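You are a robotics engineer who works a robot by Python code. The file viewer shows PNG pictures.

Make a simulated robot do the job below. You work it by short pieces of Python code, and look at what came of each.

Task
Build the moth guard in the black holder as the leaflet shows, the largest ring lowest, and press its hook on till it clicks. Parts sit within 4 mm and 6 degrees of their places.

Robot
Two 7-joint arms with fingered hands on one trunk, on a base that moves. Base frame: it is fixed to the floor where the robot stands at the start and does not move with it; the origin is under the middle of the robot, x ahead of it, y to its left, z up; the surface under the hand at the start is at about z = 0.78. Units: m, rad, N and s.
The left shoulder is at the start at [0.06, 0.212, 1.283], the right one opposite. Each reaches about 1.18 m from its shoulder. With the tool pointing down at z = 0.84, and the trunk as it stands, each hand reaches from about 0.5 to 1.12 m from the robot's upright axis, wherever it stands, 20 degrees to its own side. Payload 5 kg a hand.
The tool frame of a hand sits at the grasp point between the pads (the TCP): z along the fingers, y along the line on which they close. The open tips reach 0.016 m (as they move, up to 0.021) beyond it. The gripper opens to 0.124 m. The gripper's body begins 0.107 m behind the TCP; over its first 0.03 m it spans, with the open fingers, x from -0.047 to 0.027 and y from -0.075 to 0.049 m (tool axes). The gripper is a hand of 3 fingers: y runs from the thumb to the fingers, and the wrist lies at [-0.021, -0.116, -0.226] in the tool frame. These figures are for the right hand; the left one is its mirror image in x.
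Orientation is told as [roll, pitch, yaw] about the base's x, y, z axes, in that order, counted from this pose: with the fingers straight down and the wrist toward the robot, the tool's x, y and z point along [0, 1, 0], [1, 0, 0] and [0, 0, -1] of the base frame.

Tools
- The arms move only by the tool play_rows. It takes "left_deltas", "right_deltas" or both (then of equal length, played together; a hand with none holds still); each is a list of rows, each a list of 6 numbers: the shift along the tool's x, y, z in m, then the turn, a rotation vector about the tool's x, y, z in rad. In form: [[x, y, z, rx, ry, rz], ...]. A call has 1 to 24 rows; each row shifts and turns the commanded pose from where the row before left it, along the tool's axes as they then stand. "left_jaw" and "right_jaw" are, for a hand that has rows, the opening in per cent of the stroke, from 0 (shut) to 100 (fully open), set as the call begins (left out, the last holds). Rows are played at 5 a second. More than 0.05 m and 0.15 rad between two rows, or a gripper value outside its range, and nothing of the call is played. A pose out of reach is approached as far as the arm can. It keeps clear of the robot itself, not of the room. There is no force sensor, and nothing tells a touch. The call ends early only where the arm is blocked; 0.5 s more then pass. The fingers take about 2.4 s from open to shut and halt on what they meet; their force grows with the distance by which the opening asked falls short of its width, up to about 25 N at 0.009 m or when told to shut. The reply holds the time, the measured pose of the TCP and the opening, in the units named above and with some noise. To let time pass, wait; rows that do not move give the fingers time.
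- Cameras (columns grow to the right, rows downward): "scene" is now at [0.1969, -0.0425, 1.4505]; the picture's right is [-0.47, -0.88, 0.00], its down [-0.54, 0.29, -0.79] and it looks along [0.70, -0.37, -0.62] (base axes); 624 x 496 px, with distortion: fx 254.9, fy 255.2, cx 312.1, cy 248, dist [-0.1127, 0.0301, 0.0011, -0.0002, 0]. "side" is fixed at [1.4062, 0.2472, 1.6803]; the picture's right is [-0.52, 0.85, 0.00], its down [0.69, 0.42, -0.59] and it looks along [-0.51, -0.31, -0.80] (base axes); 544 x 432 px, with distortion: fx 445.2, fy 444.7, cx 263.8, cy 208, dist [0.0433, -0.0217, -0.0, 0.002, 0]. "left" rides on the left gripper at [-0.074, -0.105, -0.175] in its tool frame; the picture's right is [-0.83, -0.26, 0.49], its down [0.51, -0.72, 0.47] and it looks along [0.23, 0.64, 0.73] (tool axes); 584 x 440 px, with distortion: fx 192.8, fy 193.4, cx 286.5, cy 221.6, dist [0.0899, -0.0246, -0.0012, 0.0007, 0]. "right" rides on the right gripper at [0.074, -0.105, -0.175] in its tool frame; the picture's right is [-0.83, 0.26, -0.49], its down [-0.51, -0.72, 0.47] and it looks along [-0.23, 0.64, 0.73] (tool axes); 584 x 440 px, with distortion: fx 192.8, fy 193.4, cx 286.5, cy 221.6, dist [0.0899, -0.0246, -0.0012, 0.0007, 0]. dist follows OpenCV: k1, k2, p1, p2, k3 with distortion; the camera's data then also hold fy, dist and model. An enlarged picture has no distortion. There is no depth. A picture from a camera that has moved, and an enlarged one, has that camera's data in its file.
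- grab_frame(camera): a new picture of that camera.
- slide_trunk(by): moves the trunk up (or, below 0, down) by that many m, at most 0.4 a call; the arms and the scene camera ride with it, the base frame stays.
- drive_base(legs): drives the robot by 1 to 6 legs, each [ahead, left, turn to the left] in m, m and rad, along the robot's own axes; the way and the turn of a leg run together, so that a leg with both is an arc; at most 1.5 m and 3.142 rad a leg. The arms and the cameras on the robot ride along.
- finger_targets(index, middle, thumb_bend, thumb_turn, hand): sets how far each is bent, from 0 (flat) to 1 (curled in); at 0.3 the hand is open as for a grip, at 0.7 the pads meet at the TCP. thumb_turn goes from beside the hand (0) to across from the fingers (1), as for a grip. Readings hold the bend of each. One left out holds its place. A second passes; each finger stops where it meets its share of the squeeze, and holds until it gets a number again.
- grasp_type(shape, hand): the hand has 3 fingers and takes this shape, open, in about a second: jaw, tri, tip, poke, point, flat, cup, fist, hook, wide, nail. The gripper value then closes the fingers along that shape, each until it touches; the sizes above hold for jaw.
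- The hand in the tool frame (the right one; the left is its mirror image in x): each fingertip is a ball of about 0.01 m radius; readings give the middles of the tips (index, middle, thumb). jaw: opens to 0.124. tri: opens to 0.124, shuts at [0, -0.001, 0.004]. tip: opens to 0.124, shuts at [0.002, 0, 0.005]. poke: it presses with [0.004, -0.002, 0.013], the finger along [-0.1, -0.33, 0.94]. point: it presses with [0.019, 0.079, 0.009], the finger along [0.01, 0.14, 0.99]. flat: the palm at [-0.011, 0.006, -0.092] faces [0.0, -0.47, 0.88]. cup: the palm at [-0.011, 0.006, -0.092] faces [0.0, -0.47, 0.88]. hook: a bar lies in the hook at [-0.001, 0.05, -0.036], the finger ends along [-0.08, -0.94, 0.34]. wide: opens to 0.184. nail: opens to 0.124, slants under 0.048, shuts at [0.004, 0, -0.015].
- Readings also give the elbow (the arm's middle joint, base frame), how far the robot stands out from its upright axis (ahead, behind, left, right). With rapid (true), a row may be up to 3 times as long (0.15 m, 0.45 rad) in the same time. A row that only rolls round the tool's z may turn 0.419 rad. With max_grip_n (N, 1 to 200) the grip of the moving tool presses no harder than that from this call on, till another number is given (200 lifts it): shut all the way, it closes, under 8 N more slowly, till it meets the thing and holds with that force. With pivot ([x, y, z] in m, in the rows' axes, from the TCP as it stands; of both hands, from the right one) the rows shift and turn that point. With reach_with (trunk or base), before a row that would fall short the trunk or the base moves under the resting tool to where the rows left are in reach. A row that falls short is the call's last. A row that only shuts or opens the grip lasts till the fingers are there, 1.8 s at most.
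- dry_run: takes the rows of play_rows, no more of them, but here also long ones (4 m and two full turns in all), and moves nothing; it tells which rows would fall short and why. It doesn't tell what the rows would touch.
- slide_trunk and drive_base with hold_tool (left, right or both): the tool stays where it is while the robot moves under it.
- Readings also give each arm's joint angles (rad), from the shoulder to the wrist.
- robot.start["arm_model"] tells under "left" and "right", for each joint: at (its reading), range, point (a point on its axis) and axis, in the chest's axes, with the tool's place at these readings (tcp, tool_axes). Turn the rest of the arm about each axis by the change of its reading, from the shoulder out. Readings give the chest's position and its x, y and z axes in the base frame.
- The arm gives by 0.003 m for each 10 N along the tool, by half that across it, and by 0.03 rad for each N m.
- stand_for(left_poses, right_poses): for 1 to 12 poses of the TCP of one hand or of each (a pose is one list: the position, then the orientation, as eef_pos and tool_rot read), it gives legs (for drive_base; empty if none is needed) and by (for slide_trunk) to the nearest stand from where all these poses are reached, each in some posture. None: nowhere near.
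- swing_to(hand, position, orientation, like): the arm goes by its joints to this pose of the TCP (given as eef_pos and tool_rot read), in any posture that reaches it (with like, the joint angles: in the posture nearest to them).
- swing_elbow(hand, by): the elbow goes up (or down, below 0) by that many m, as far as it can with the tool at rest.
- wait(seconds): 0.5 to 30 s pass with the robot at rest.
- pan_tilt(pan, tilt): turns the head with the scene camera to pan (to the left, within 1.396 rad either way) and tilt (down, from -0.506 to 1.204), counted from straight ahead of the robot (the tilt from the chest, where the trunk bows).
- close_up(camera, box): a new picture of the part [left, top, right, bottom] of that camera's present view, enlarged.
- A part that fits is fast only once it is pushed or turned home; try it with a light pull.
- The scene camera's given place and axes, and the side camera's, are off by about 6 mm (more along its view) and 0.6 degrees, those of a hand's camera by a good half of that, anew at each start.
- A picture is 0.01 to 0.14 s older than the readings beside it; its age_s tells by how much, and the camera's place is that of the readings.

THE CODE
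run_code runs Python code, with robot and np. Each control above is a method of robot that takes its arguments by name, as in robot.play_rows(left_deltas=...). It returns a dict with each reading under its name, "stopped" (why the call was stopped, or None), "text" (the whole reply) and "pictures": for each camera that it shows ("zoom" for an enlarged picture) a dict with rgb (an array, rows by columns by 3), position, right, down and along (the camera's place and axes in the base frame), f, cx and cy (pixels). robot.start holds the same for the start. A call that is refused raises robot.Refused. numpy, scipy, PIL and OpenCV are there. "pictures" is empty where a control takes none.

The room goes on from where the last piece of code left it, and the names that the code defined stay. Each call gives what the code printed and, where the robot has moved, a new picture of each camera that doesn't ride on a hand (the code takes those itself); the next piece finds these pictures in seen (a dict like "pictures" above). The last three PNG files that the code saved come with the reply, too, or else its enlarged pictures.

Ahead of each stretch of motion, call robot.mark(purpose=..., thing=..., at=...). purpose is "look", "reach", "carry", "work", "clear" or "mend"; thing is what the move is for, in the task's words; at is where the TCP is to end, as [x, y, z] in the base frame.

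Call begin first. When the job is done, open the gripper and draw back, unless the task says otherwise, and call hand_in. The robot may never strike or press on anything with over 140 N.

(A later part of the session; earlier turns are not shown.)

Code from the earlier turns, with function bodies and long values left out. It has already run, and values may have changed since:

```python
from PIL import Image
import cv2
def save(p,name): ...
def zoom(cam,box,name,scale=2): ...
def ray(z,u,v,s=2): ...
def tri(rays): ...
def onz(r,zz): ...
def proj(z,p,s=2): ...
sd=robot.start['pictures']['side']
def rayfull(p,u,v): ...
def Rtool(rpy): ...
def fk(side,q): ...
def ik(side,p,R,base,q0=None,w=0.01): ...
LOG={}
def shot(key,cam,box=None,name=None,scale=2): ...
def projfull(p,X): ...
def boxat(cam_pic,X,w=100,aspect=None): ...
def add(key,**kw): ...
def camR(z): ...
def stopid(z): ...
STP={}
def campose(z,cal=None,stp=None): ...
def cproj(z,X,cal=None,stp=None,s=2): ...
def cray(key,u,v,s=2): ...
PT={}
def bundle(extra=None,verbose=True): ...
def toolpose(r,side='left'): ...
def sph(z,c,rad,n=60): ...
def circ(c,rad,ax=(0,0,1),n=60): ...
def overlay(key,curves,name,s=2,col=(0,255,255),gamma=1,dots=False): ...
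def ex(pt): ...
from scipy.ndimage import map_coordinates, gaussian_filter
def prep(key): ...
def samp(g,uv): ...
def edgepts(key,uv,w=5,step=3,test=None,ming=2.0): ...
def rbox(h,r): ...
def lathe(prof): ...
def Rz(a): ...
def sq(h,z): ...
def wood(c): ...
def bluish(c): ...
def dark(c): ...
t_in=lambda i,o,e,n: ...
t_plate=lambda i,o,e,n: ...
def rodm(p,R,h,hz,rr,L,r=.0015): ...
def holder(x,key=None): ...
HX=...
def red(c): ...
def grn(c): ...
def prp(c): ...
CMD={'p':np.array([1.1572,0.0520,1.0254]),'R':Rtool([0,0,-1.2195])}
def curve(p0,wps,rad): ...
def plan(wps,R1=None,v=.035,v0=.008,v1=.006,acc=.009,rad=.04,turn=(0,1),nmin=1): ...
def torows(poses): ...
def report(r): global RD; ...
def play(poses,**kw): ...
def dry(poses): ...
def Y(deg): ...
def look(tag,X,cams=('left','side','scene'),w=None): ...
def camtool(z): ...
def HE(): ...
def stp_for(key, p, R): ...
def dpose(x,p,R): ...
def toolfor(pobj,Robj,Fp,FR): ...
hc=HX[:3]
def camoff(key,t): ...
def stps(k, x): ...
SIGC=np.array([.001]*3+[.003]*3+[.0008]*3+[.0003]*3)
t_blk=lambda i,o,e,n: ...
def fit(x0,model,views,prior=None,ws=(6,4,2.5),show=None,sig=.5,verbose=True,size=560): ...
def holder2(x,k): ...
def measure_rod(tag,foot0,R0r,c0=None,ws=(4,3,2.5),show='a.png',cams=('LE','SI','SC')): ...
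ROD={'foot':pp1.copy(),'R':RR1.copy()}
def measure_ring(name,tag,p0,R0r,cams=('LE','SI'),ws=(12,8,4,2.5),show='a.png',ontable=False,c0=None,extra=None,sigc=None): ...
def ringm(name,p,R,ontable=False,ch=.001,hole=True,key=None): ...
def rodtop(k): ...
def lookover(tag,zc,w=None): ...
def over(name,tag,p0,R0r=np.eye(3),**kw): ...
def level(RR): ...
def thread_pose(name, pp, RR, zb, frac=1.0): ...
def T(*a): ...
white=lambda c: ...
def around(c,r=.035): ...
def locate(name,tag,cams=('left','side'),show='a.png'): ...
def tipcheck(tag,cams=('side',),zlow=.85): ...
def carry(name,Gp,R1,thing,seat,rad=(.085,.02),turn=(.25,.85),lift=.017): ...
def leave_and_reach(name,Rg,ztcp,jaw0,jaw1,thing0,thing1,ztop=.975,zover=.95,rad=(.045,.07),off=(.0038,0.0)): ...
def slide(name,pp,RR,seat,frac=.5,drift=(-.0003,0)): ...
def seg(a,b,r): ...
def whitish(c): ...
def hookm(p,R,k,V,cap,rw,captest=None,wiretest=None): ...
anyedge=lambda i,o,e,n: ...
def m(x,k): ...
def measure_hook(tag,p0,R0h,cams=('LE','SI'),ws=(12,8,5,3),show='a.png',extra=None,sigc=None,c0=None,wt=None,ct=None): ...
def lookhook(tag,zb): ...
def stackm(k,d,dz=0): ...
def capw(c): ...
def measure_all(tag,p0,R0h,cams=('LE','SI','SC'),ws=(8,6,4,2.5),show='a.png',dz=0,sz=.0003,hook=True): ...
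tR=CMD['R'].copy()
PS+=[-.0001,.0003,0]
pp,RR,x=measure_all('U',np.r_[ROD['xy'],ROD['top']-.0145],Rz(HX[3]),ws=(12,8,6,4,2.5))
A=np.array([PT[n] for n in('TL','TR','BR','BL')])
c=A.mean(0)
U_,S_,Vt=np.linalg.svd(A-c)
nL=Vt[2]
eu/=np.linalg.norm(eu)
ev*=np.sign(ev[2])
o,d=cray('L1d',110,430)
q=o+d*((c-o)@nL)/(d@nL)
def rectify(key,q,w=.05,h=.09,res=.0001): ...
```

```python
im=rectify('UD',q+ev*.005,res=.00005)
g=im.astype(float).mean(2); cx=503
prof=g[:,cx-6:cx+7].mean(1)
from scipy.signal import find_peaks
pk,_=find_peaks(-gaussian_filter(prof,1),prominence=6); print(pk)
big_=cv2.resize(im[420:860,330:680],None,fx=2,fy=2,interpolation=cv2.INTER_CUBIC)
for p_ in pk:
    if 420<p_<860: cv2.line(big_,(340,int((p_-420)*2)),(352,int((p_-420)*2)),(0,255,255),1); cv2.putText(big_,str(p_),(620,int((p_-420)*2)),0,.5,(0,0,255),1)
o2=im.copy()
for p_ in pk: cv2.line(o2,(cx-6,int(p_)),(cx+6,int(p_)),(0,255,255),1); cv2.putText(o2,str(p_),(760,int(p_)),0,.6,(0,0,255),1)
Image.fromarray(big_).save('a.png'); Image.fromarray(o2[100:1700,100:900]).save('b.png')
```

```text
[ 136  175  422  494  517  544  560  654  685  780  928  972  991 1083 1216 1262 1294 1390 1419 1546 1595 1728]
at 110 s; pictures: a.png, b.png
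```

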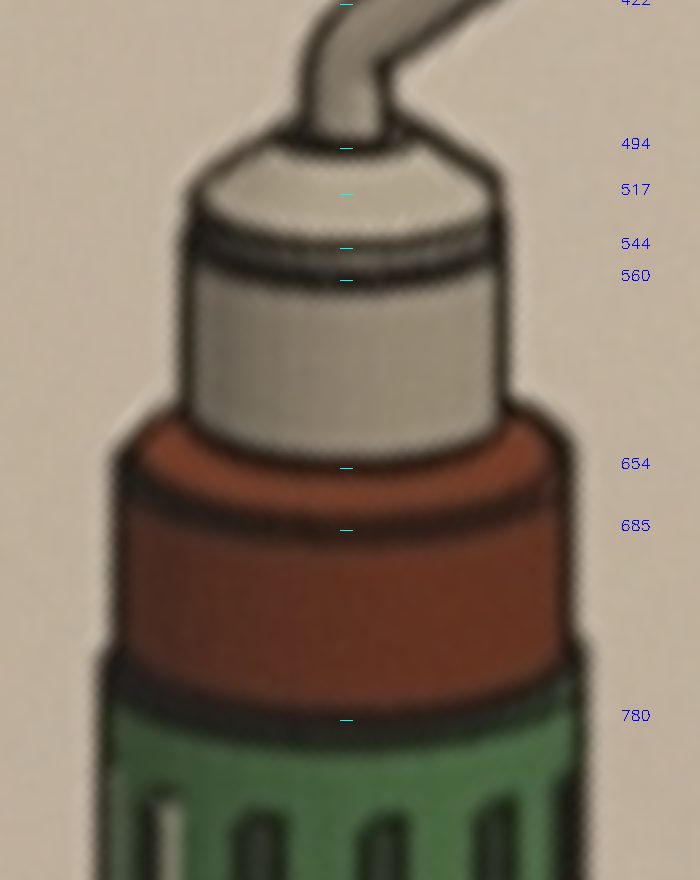

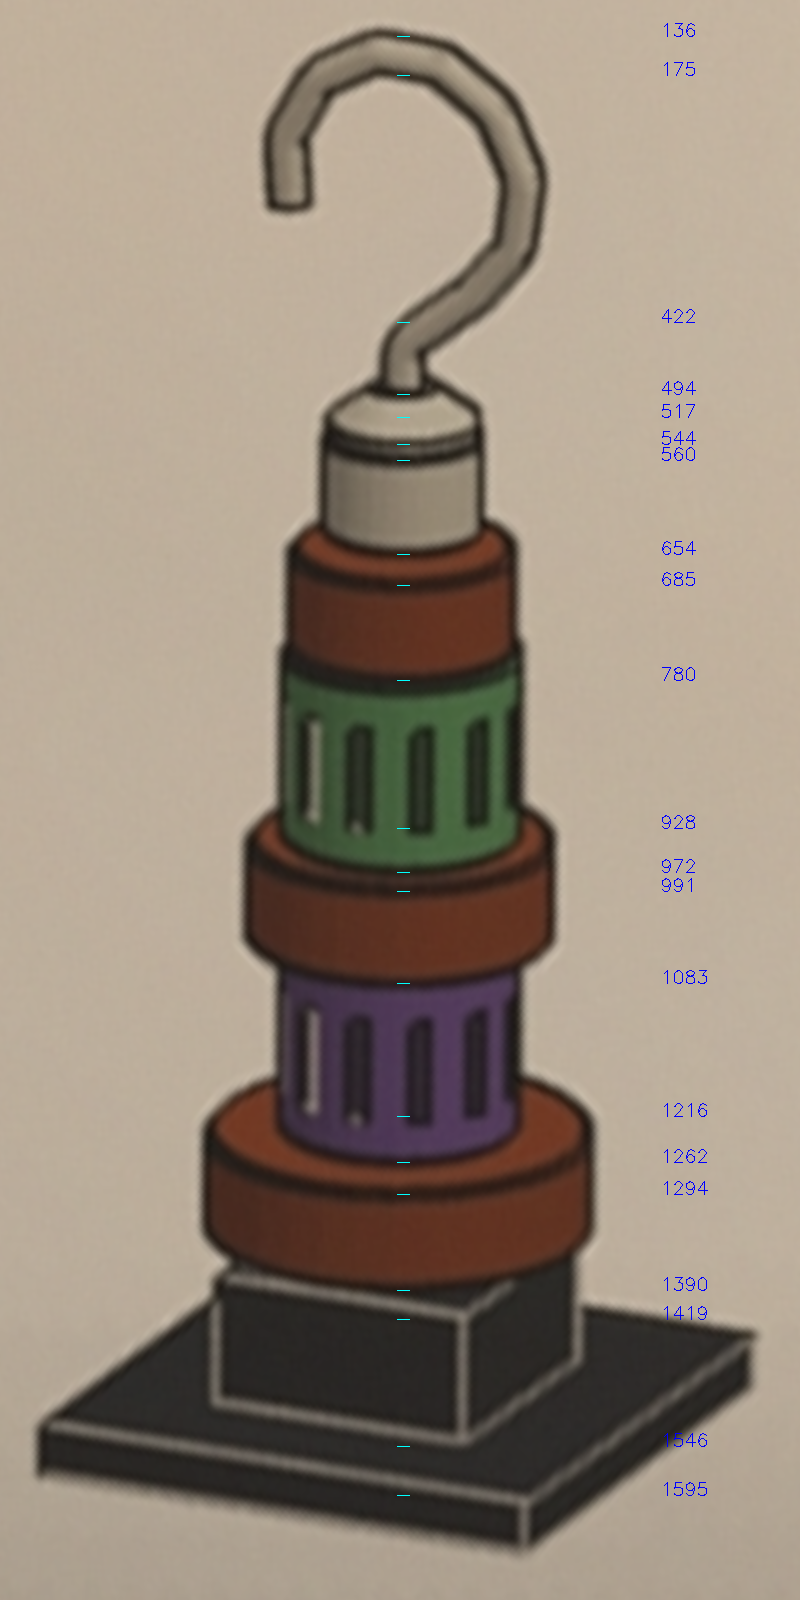

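```python
play([(PS+[0,0,d],tR) for d in(-.0165,-.018,-.018)])
lookhook('V',.92)
SIGC0=SIGC.copy(); SIGC[2]=.01; SIGC[3:5]=.008
pp,RR,x=measure_all('V',np.r_[ROD['xy'],ROD['top']-.014],Rz(HX[3]),ws=(14,10,8,6,4,2.5))
overlay('VzSC',[],'b.png',gamma=.7); overlay('VzLE',[],'c.png',gamma=.7);
```

```text
t 110.6 stopped None ["left joints allow a turn about the tool's z of: [3.491, -1.222]"]
 cmd [ 1.1109 -0.0853  0.9297] [  1.28  -1.68 -87.04]  read-cmd mm [-1.5  1.5  7.3] deg [-0.56  0.05  0.12]
 width 0.0134 tips [[-0.0084, 0.0145, 0.0044], [0.0155, 0.0151, 0.0049], [-0.0005, -0.0179, 0.003]] bend [0.68, 0.67, 0.65, 1.0] 
 q [1.213, 0.672, -0.798, 1.806, 0.698, -1.304, 0.499] elbow [1.2854, 0.4331, 1.035] chest [0.712, 0.5652, 1.2906] relbow [0.47, 0.1581, 0.9191]
n 1126 med res px 0.24408041311279405
cams [-1.5  0.5  9.  -7.3  1.9 -0.2 -0.6  0.2  0.7  0.1  0.3 -0.1]
stack [-0.4 -0.4 -0.4  0.4 -0.6 -0.   0.3 -0.1  0.1  0.4  0.2  0.1 -0.4 -0.4  0.2] dz 0.02
cap bottom - rod tip [  0.16  -0.39 -13.03] axis deg [-0.24 -0.13] yaw -3.68 in tool [0.0045 0.0001 0.0169] [ 0.0158  0.0386 -0.9991]
at 111 s; pictures: scene, side, a.png, b.png, c.png
```

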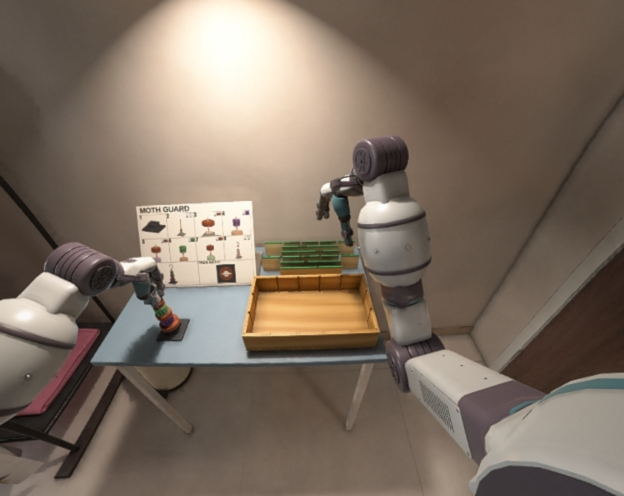

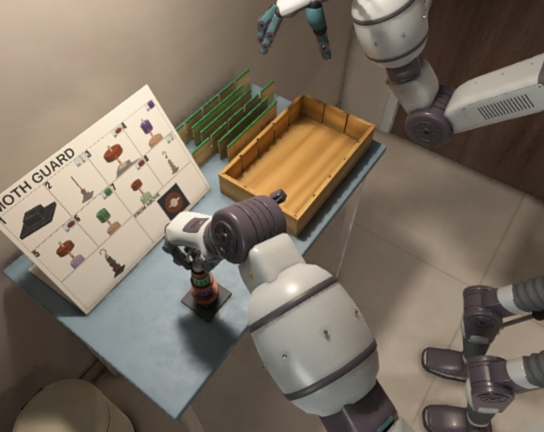

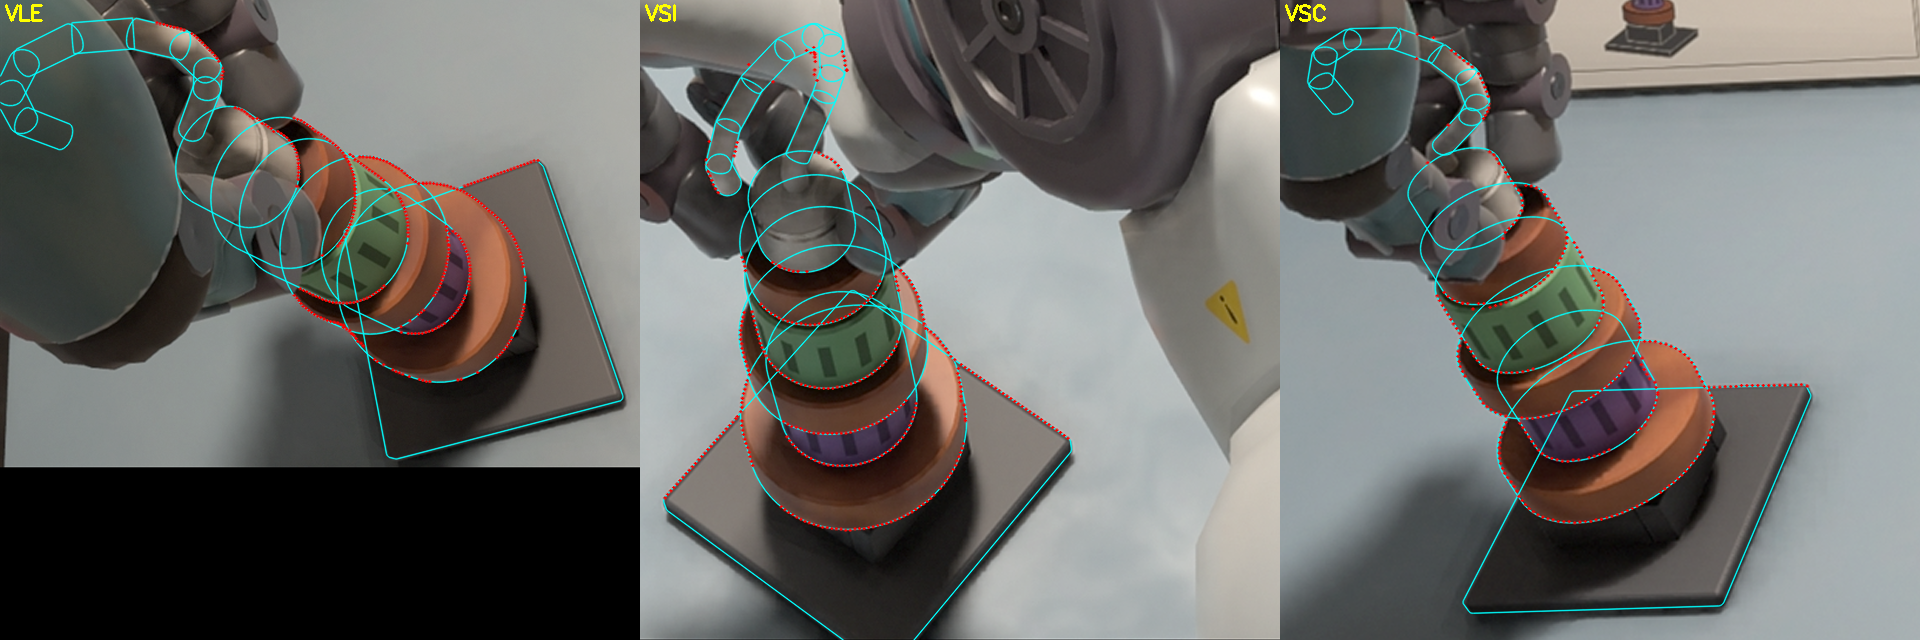

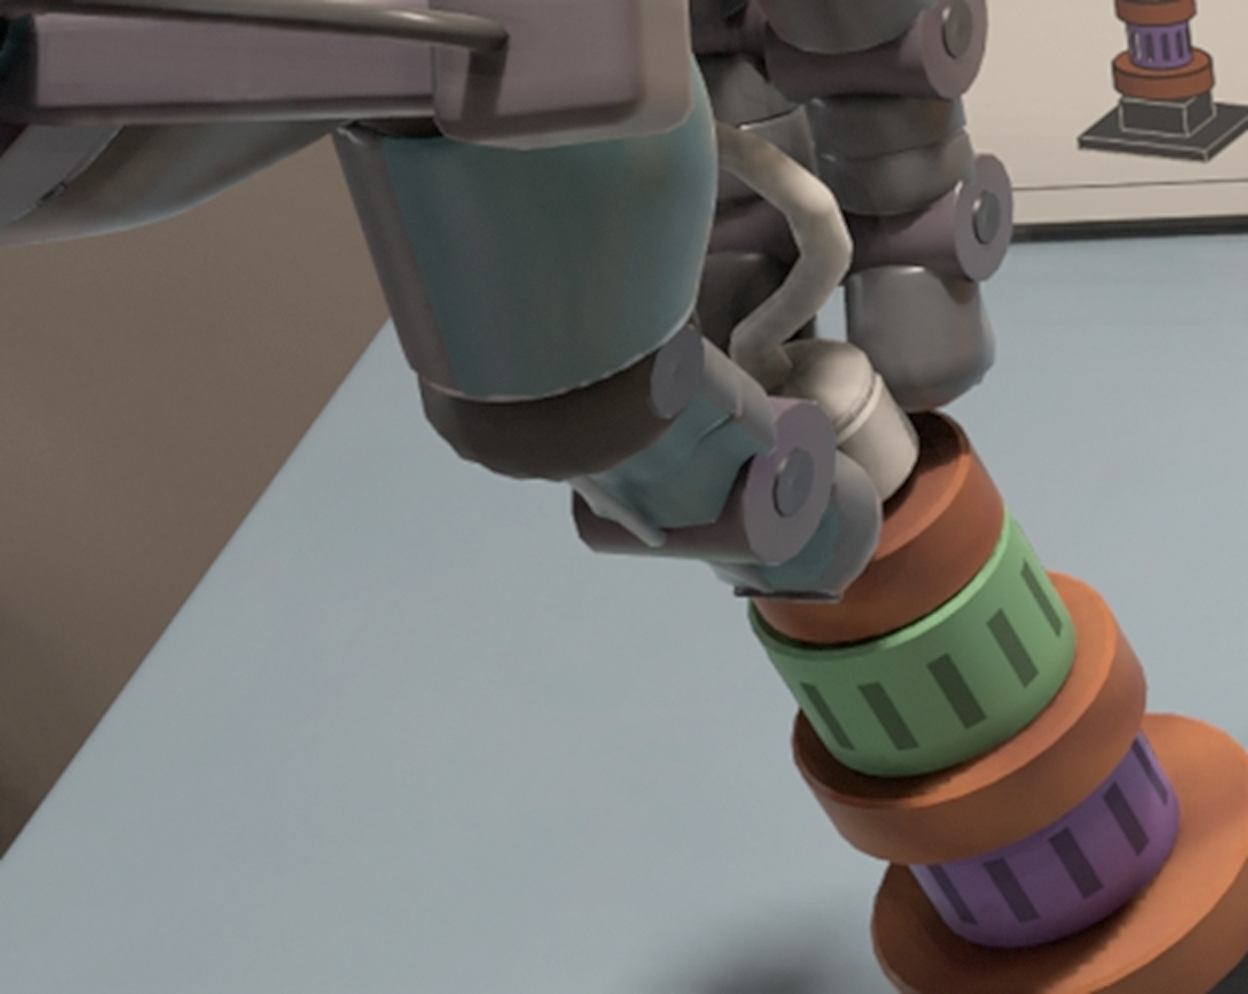

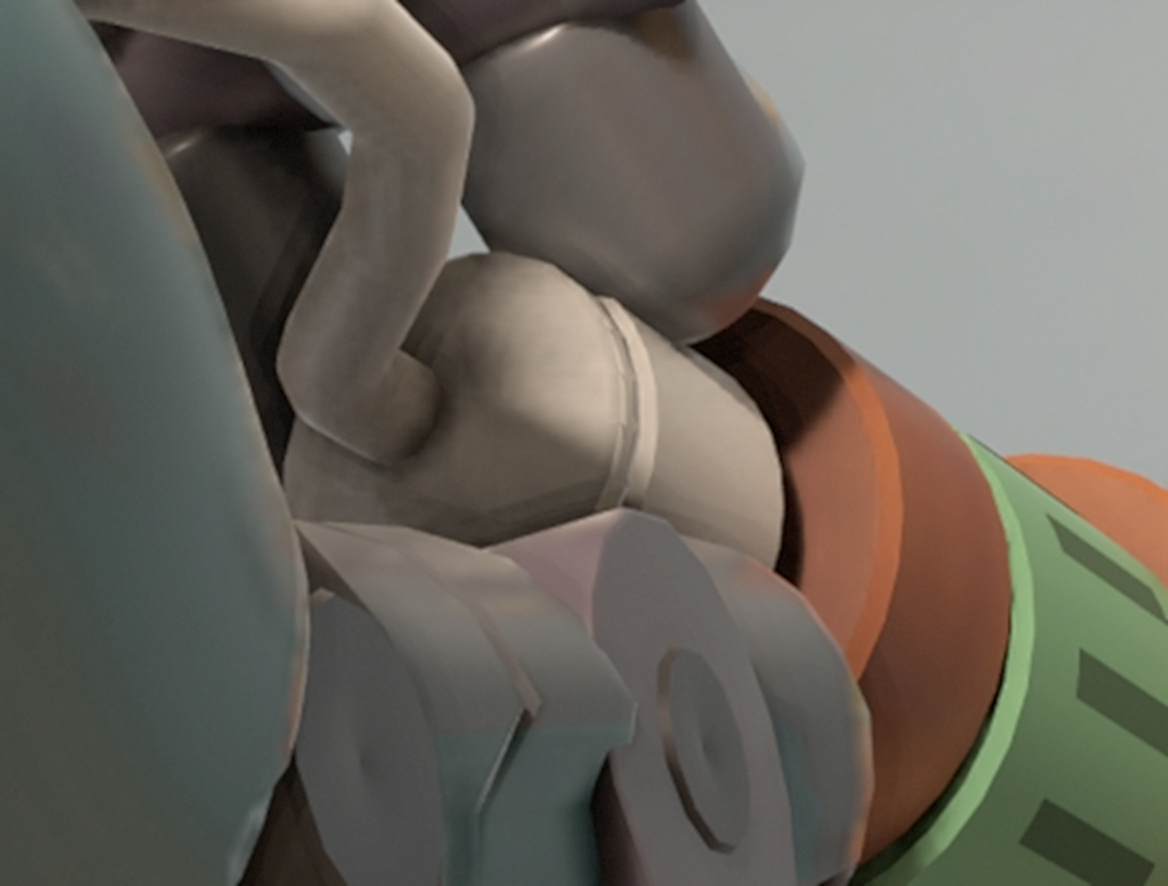

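```python
robot.mark(purpose='work',thing='hook, light pull to check it is fast',at=(PS+[0,0,-.0045]).tolist())
play([(PS+[0,0,d],tR) for d in(-.015,-.0115,-.009,-.007,-.0055,-.0045)])
lookhook('W',.925)
SIGC[:]=SIGC0; SIGC[2]=.002
pp,RR,x=measure_all('W',np.r_[ROD['xy'],ROD['top']-.0095],Rz(HX[3]),ws=(14,10,8,6,4,2.5),dz=.002,sz=.02)
overlay('WzSC',[],'b.png',gamma=.7); overlay('WSC',[],'c.png',gamma=.7);
```

```text
t 112.1 stopped None ["left joints allow a turn about the tool's z of: [3.491, -2.269]"]
 cmd [ 1.1109 -0.0853  0.9432] [  1.28  -1.68 -87.04]  read-cmd mm [-0.3  1.3 -1.2] deg [-0.1   0.07  0.07]
 width 0.0139 tips [[-0.0078, 0.0148, 0.0033], [0.0147, 0.0149, 0.005], [-0.0012, -0.0188, 0.0041]] bend [0.68, 0.66, 0.65, 1.0] 
 q [1.22, 0.672, -0.794, 1.81, 0.707, -1.319, 0.499] elbow [1.284, 0.4327, 1.0368] chest [0.7143, 0.5628, 1.2914] relbow [0.47, 0.1581, 0.9191]
n 1130 med res px 0.23850512208007402
cams [-1.4  0.9 -1.  -0.5  1.9  0.  -0.8  0.   0.4  0.1  0.2 -0.1]
stack [-0.5 -0.5 -0.3  0.3 -0.7 -0.   0.4  0.   0.1  0.5  0.5  0.1 -0.2 -0.   0.2] dz 2.03
cap bottom - rod tip [  0.37   0.07 -10.95] axis deg [0.05 0.4 ] yaw -3.71 in tool [0.0045 0.0002 0.0183] [ 0.0216  0.0228 -0.9995]
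at 112 s; pictures: scene, side, a.png, b.png, c.png
```

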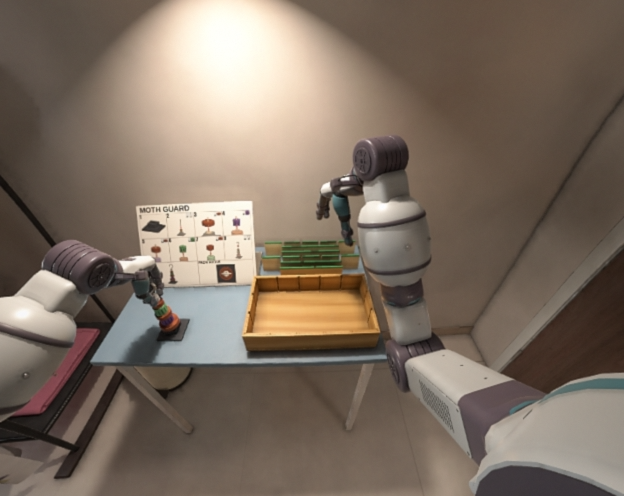

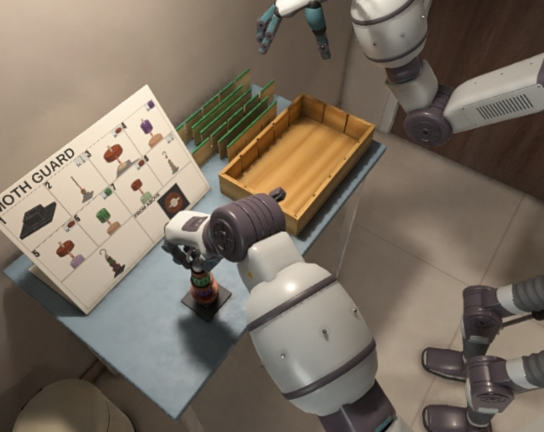

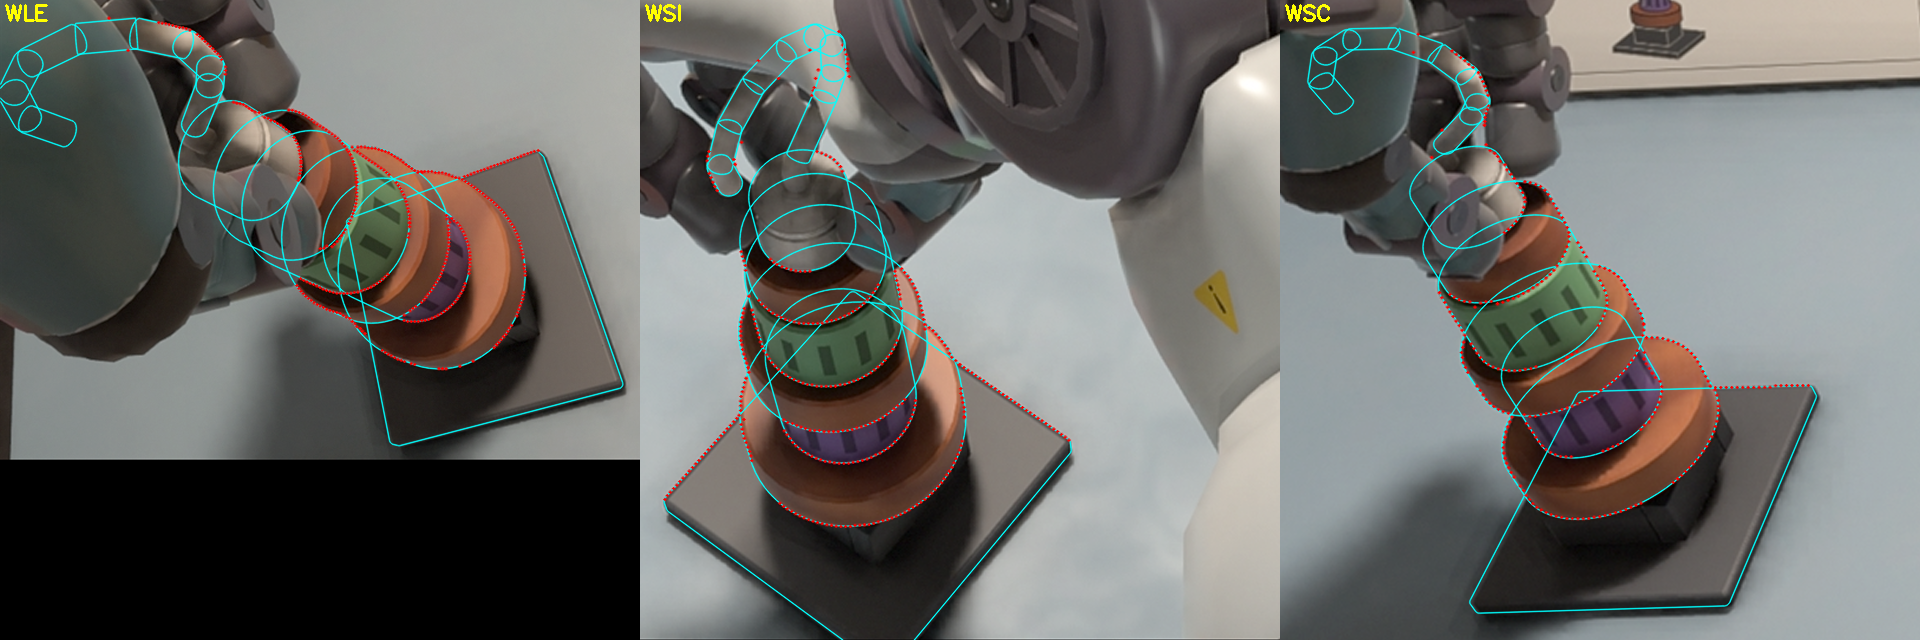

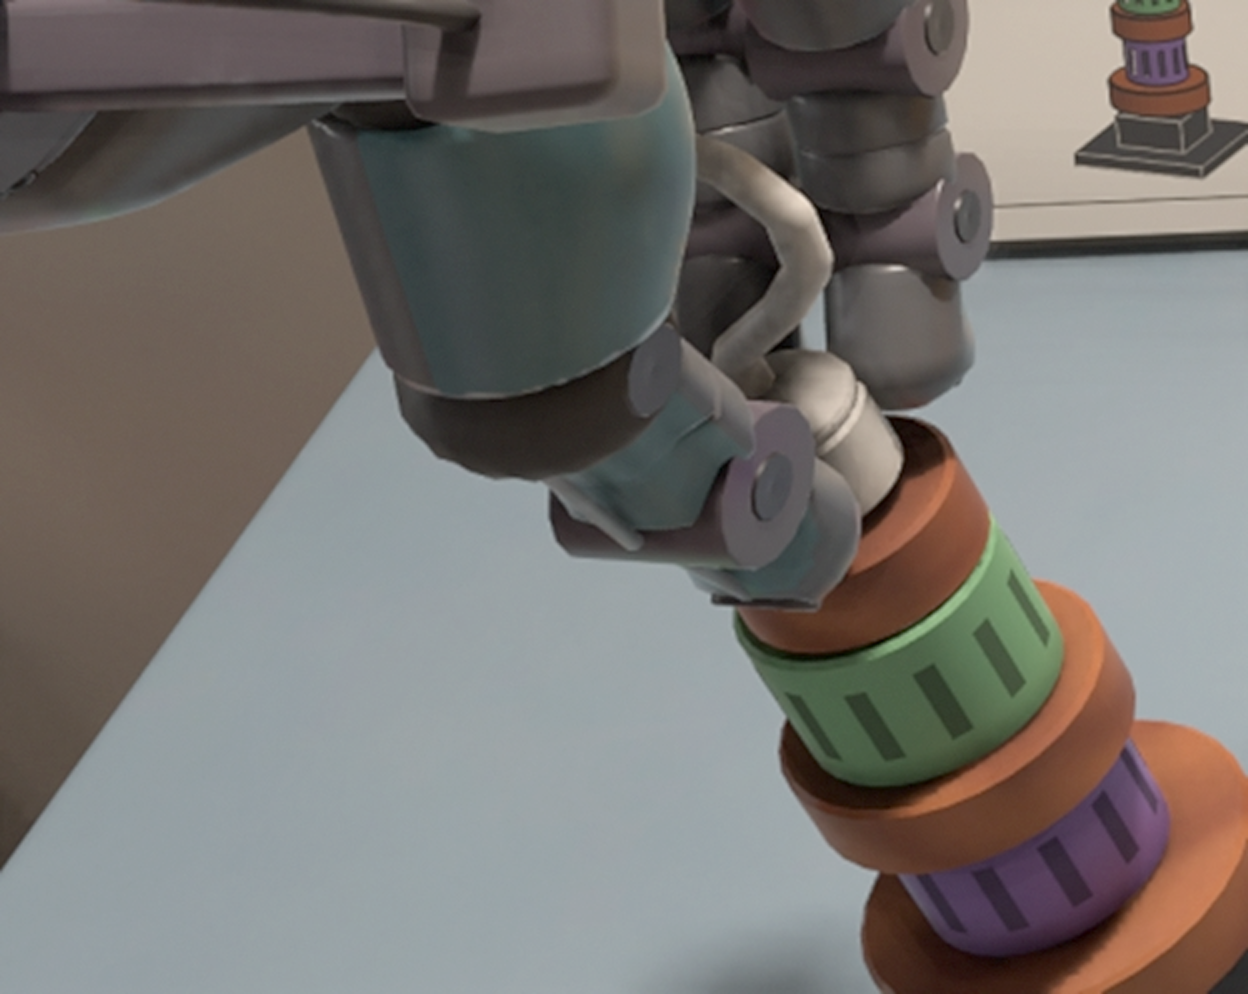

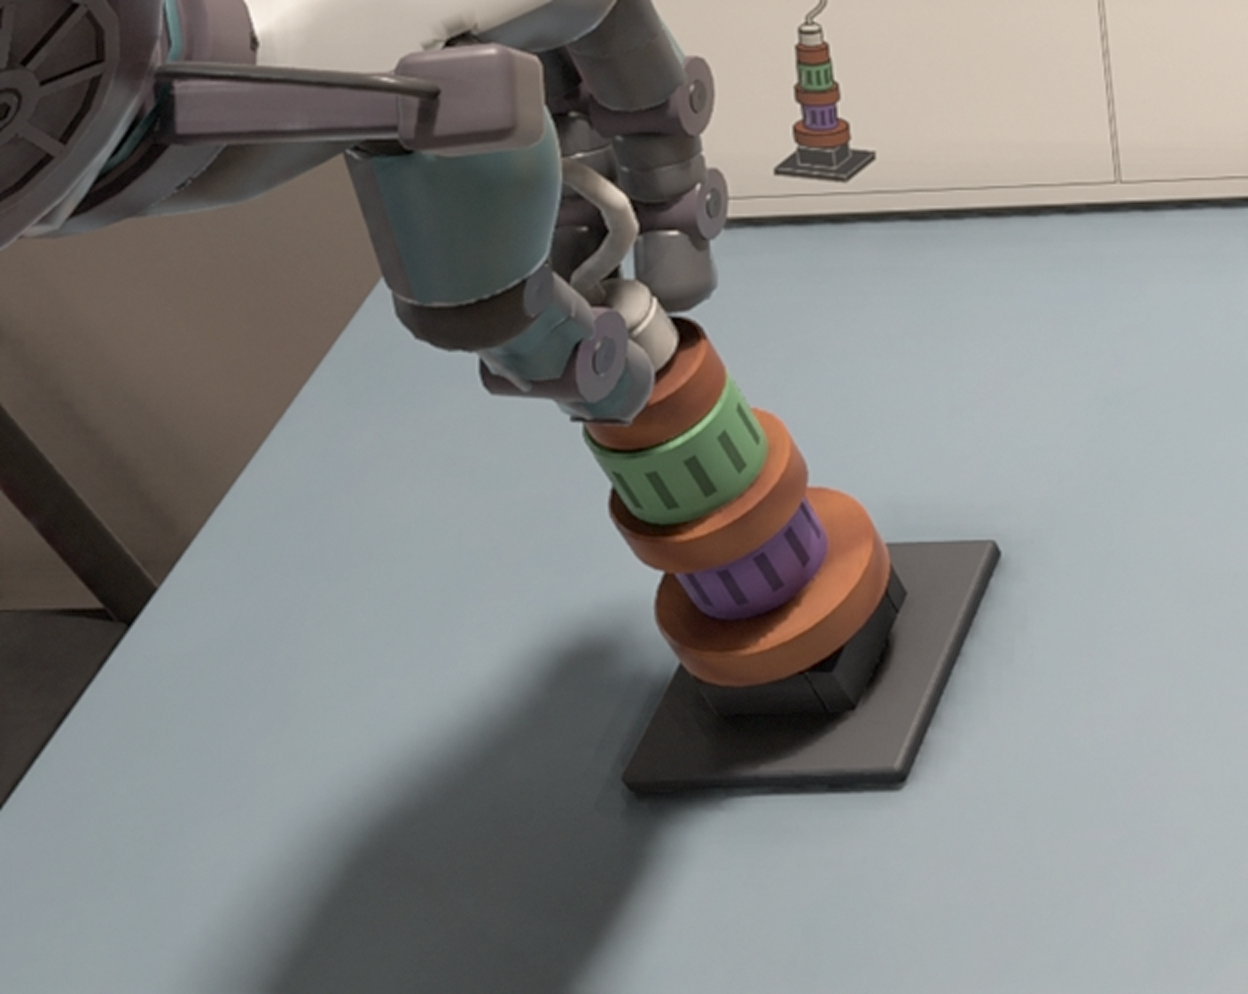

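```python
for d0 in(0,.004):
    measure_all('W',np.r_[ROD['xy'],ROD['top']-.011],Rz(HX[3]),ws=(10,8,6,4,2.5),dz=d0,sz=.02,show=None)
def warp_to(key,ref):
    a,b=LOG[key],LOG[ref]; s=b['f']/a['f']; M=np.array([[s,0,b['cx']-s*a['cx']],[0,s,b['cy']-s*a['cy']]]); H,W=b['rgb'].shape[:2]
    return cv2.warpAffine(np.array(a['rgb']),M,(W,H),flags=cv2.INTER_CUBIC)
ims=[warp_to(k,'VSI')[130:435,130:400] for k in('VSI','WSI')]
ims.append(np.clip(np.abs(ims[0].astype(int)-ims[1])*3,0,255).astype(np.uint8))
Image.fromarray(cv2.resize(np.hstack(ims),None,fx=2,fy=2,interpolation=cv2.INTER_CUBIC)).save('a.png')
```

```text
n 1123 med res px 0.23280266587812548
cams [-1.4  0.9 -1.1 -0.6  1.9 -0.  -0.8  0.   0.4  0.1  0.2 -0.1]
stack [-0.5 -0.5 -0.3  0.3 -0.7 -0.   0.4  0.   0.1  0.5  0.5  0.1 -0.2 -0.   0.2] dz 2.03
cap bottom - rod tip [  0.4   -0.   -10.97] axis deg [-0.08  0.38] yaw -4.35 in tool [0.0045 0.0002 0.0183] [ 0.0194  0.0231 -0.9995]
n 1127 med res px 0.23746414481843203
cams [-1.4  0.9 -1.  -0.   1.6 -0.6 -0.8  0.   0.4  0.1  0.2 -0.1]
stack [-0.5 -0.5 -0.3  0.3 -0.7 -0.   0.4  0.   0.1  0.5  0.5  0.1 -0.2 -0.   0.1] dz 2.03
cap bottom - rod tip [  0.37   0.03 -10.98] axis deg [0.05 0.35] yaw -3.72 in tool [0.0045 0.0002 0.0184] [ 0.022   0.0232 -0.9995]
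at 112 s; pictures: a.png
```

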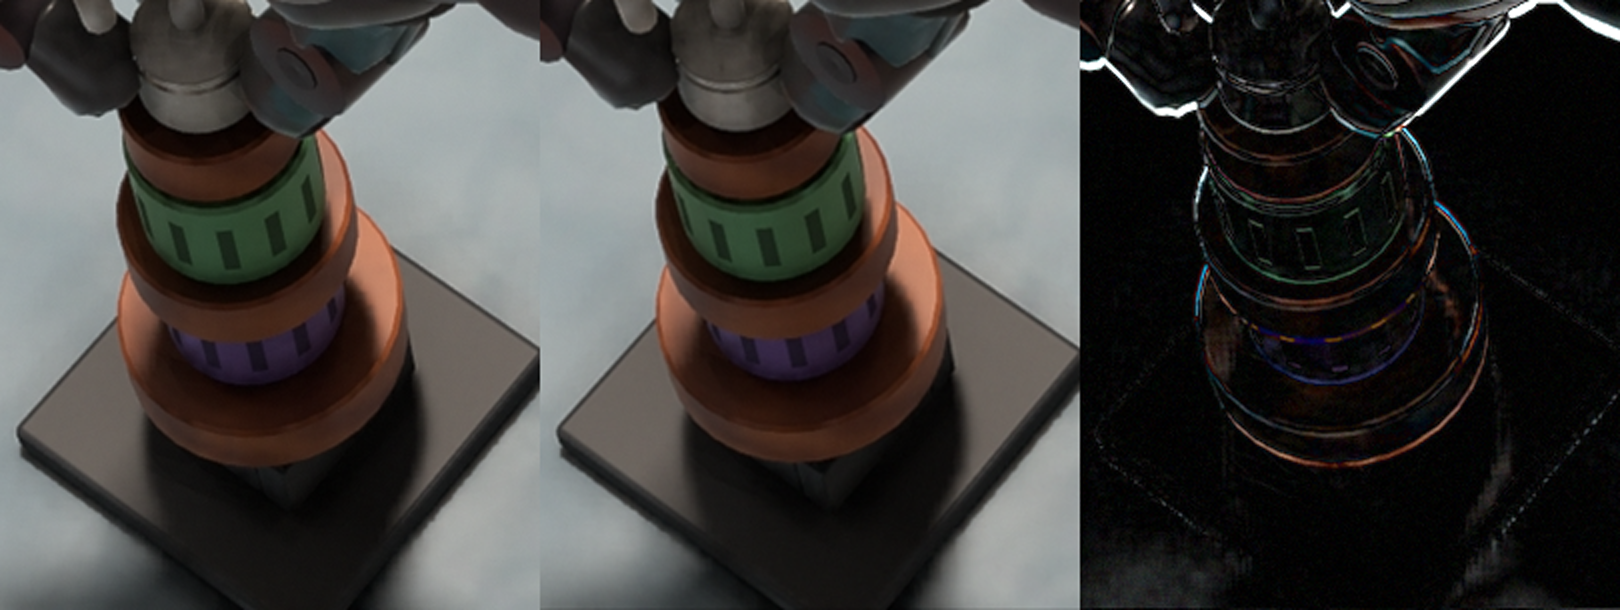

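```python
robot.mark(purpose='work',thing='moth guard, set back down in the holder',at=(PS+[0,0,-.0085]).tolist())
play([(PS+[0,0,d],tR) for d in(-.0062,-.0076,-.0085)])
p0=CMD['p'].copy(); end=np.array([1.10,.085,1.05])
robot.mark(purpose='clear',thing='moth guard',at=end.tolist())
play([(p0,tR)]*3,left_jaw=50)
ps=plan([np.r_[p0[:2],1.052],end],Y(-75),v=.028,v0=.006,acc=.007,v1=.005,rad=.025,turn=(.5,1)); dry(ps)
play(ps,left_jaw=100)
c=np.r_[ROD['xy'],.92]
look('Z',[c+[0,0,.085],c+[.025,0,.06],c+[-.025,0,.06],hc+[.04,.04,-.02],hc+[-.04,.04,-.02],hc+[-.04,-.04,-.02]])
for k,n in(('ZLE','a.png'),('ZSI','b.png'),('ZSC','c.png')): overlay(k,[],n,gamma=.8)
```

```text
t 113.6 stopped None ["left joints allow a turn about the tool's z of: [3.491, -1.222]"]
 cmd [ 1.1109 -0.0853  0.9392] [  1.28  -1.68 -87.04]  read-cmd mm [1.5 1.5 0.4] deg [-0.16  0.07  0.07]
 width 0.0132 tips [[-0.0086, 0.0141, 0.0054], [0.0147, 0.0149, 0.005], [-0.0015, -0.0188, 0.003]] bend [0.68, 0.66, 0.65, 1.0] 
 q [1.216, 0.672, -0.794, 1.806, 0.705, -1.312, 0.497] elbow [1.2836, 0.4361, 1.0319] chest [0.714, 0.5632, 1.2915] relbow [0.47, 0.1581, 0.9191]
t 115.7 stopped None ["left joints allow a turn about the tool's z of: [3.491, -1.222]"]
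 cmd [ 1.1109 -0.0853  0.9392] [  1.28  -1.68 -87.04]  read-cmd mm [ 0.1  2.1 -0.5] deg [-0.1   0.07  0.07]
 width 0.0593 tips [[-0.0096, 0.0404, 0.0045], [0.0151, 0.0421, 0.0045], [0.0, -0.0409, 0.0034]] bend [0.5, 0.5, 0.52, 1.0] 
 q [1.215, 0.672, -0.794, 1.806, 0.703, -1.312, 0.497] elbow [1.281, 0.4316, 1.0339] chest [0.7143, 0.5628, 1.2915] relbow [0.47, 0.1581, 0.9191]
14 rows; every row is in reach
left fingertips at the last pose, as now bent (base frame): [[1.102, 0.046, 1.044], [1.125, 0.051, 1.044], [1.089, 0.127, 1.045]]
t 119.3 stopped None ["left joints allow a turn about the tool's z of: [4.014, -1.745]"]
 cmd [1.1   0.085 1.05 ] [  0.   0. -75.]  read-cmd mm [-0.4  1.8 -0.9] deg [-0.22 -0.06  0.06]
 width 0.1191 tips [[-0.0085, 0.069, 0.0036], [0.0149, 0.072, 0.0047], [0.0003, -0.0727, 0.0016]] bend [0.31, 0.3, 0.16, 0.98] 
 q [1.176, 0.89, -0.646, 2.286, 0.806, -1.663, 0.862] elbow [1.3417, 0.5132, 1.0767] chest [0.7143, 0.5627, 1.2913] relbow [0.47, 0.1581, 0.9191]
at 119 s; pictures: scene, side, a.png, b.png, c.png
```

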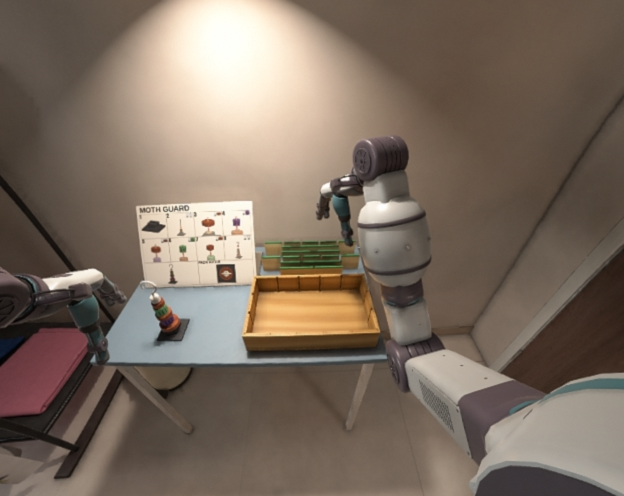

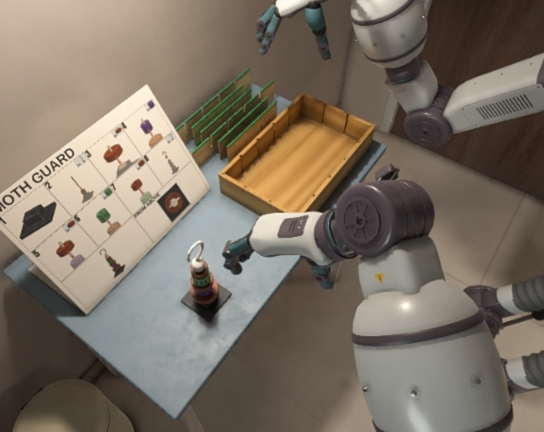

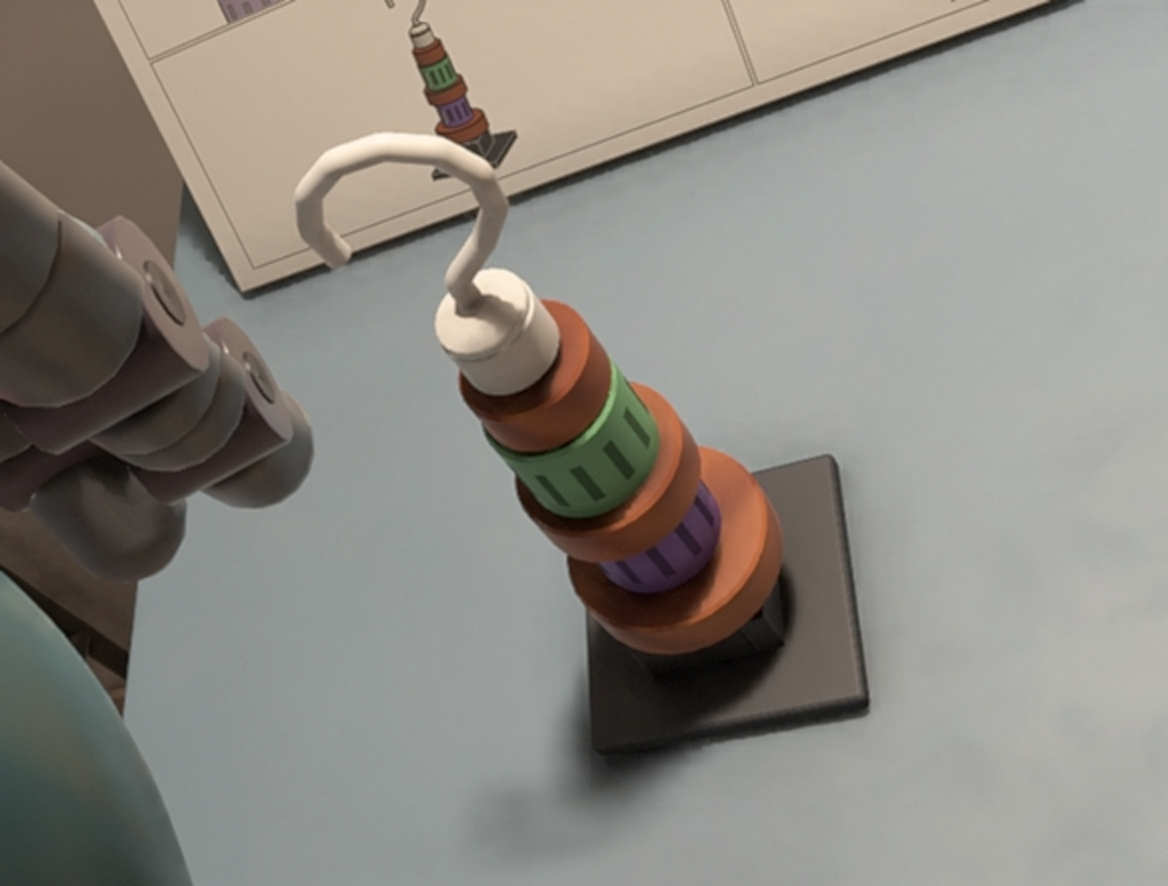

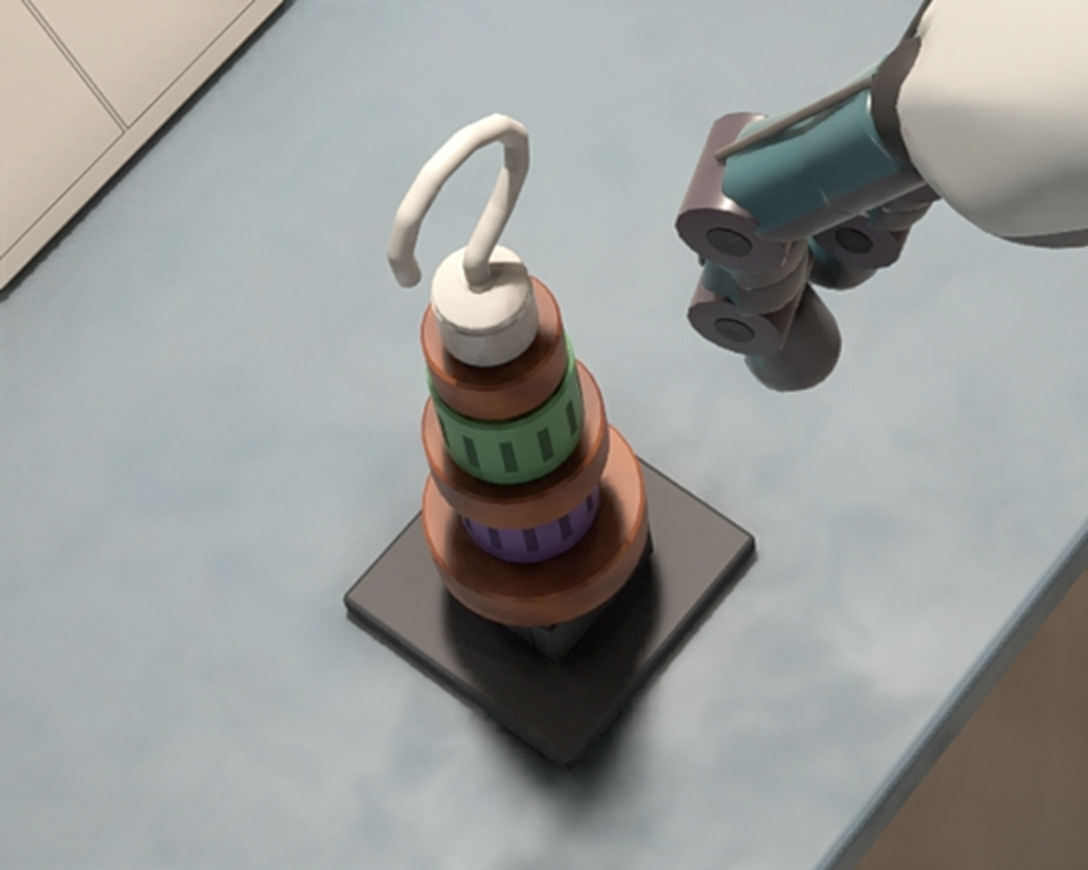

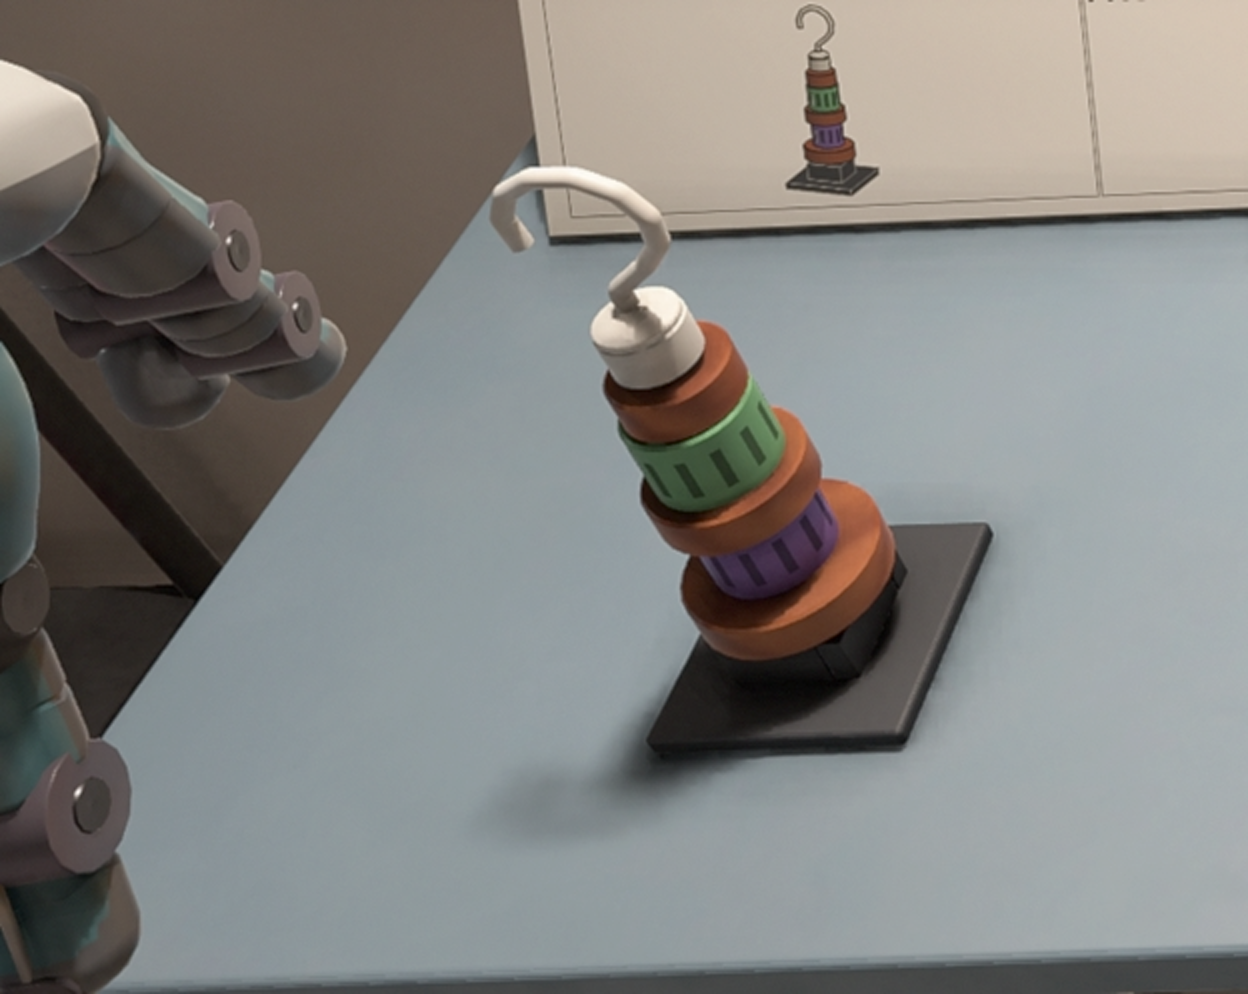

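```python
SIGC[:]=SIGC0
pp,RR,x=measure_all('Z',np.r_[ROD['xy'],ROD['top']-.0132],Rz(HX[3]),ws=(10,8,6,4,2.5),sz=.02)
print('hook yaw - holder yaw',np.degrees(np.arctan2(RR[1,0],RR[0,0])-HX[3]))
a=np.array(sd['rgb']).astype(float); b=np.array(LOG['ZSIf']['rgb']).astype(float); b*=a.mean()/b.mean()
Image.fromarray(cv2.resize(np.clip((a+b)/2,0,255).astype(np.uint8),None,fx=2,fy=2,interpolation=cv2.INTER_CUBIC)).save('b.png')
```

```text
n 1295 med res px 0.27203774770804046
cams [-0.3  1.   0.  -0.9 -0.3 -0.7 -0.1  0.1  0.8  0.1  0.3 -0.1]
stack [-0.3 -0.3 -0.2  0.4 -0.5  0.1  0.3  0.   0.1  0.3  0.5  0.1 -0.5 -0.3 -0. ] dz 0.5
cap bottom - rod tip [ -0.16   0.3  -12.13] axis deg [ 0.03 -0.32] yaw -4.26 in tool [-0.0304  0.1685  0.1274] [-0.0009  0.0064 -1.    ]
hook yaw - holder yaw 0.34075803396978127
at 119 s; pictures: a.png, b.png
```

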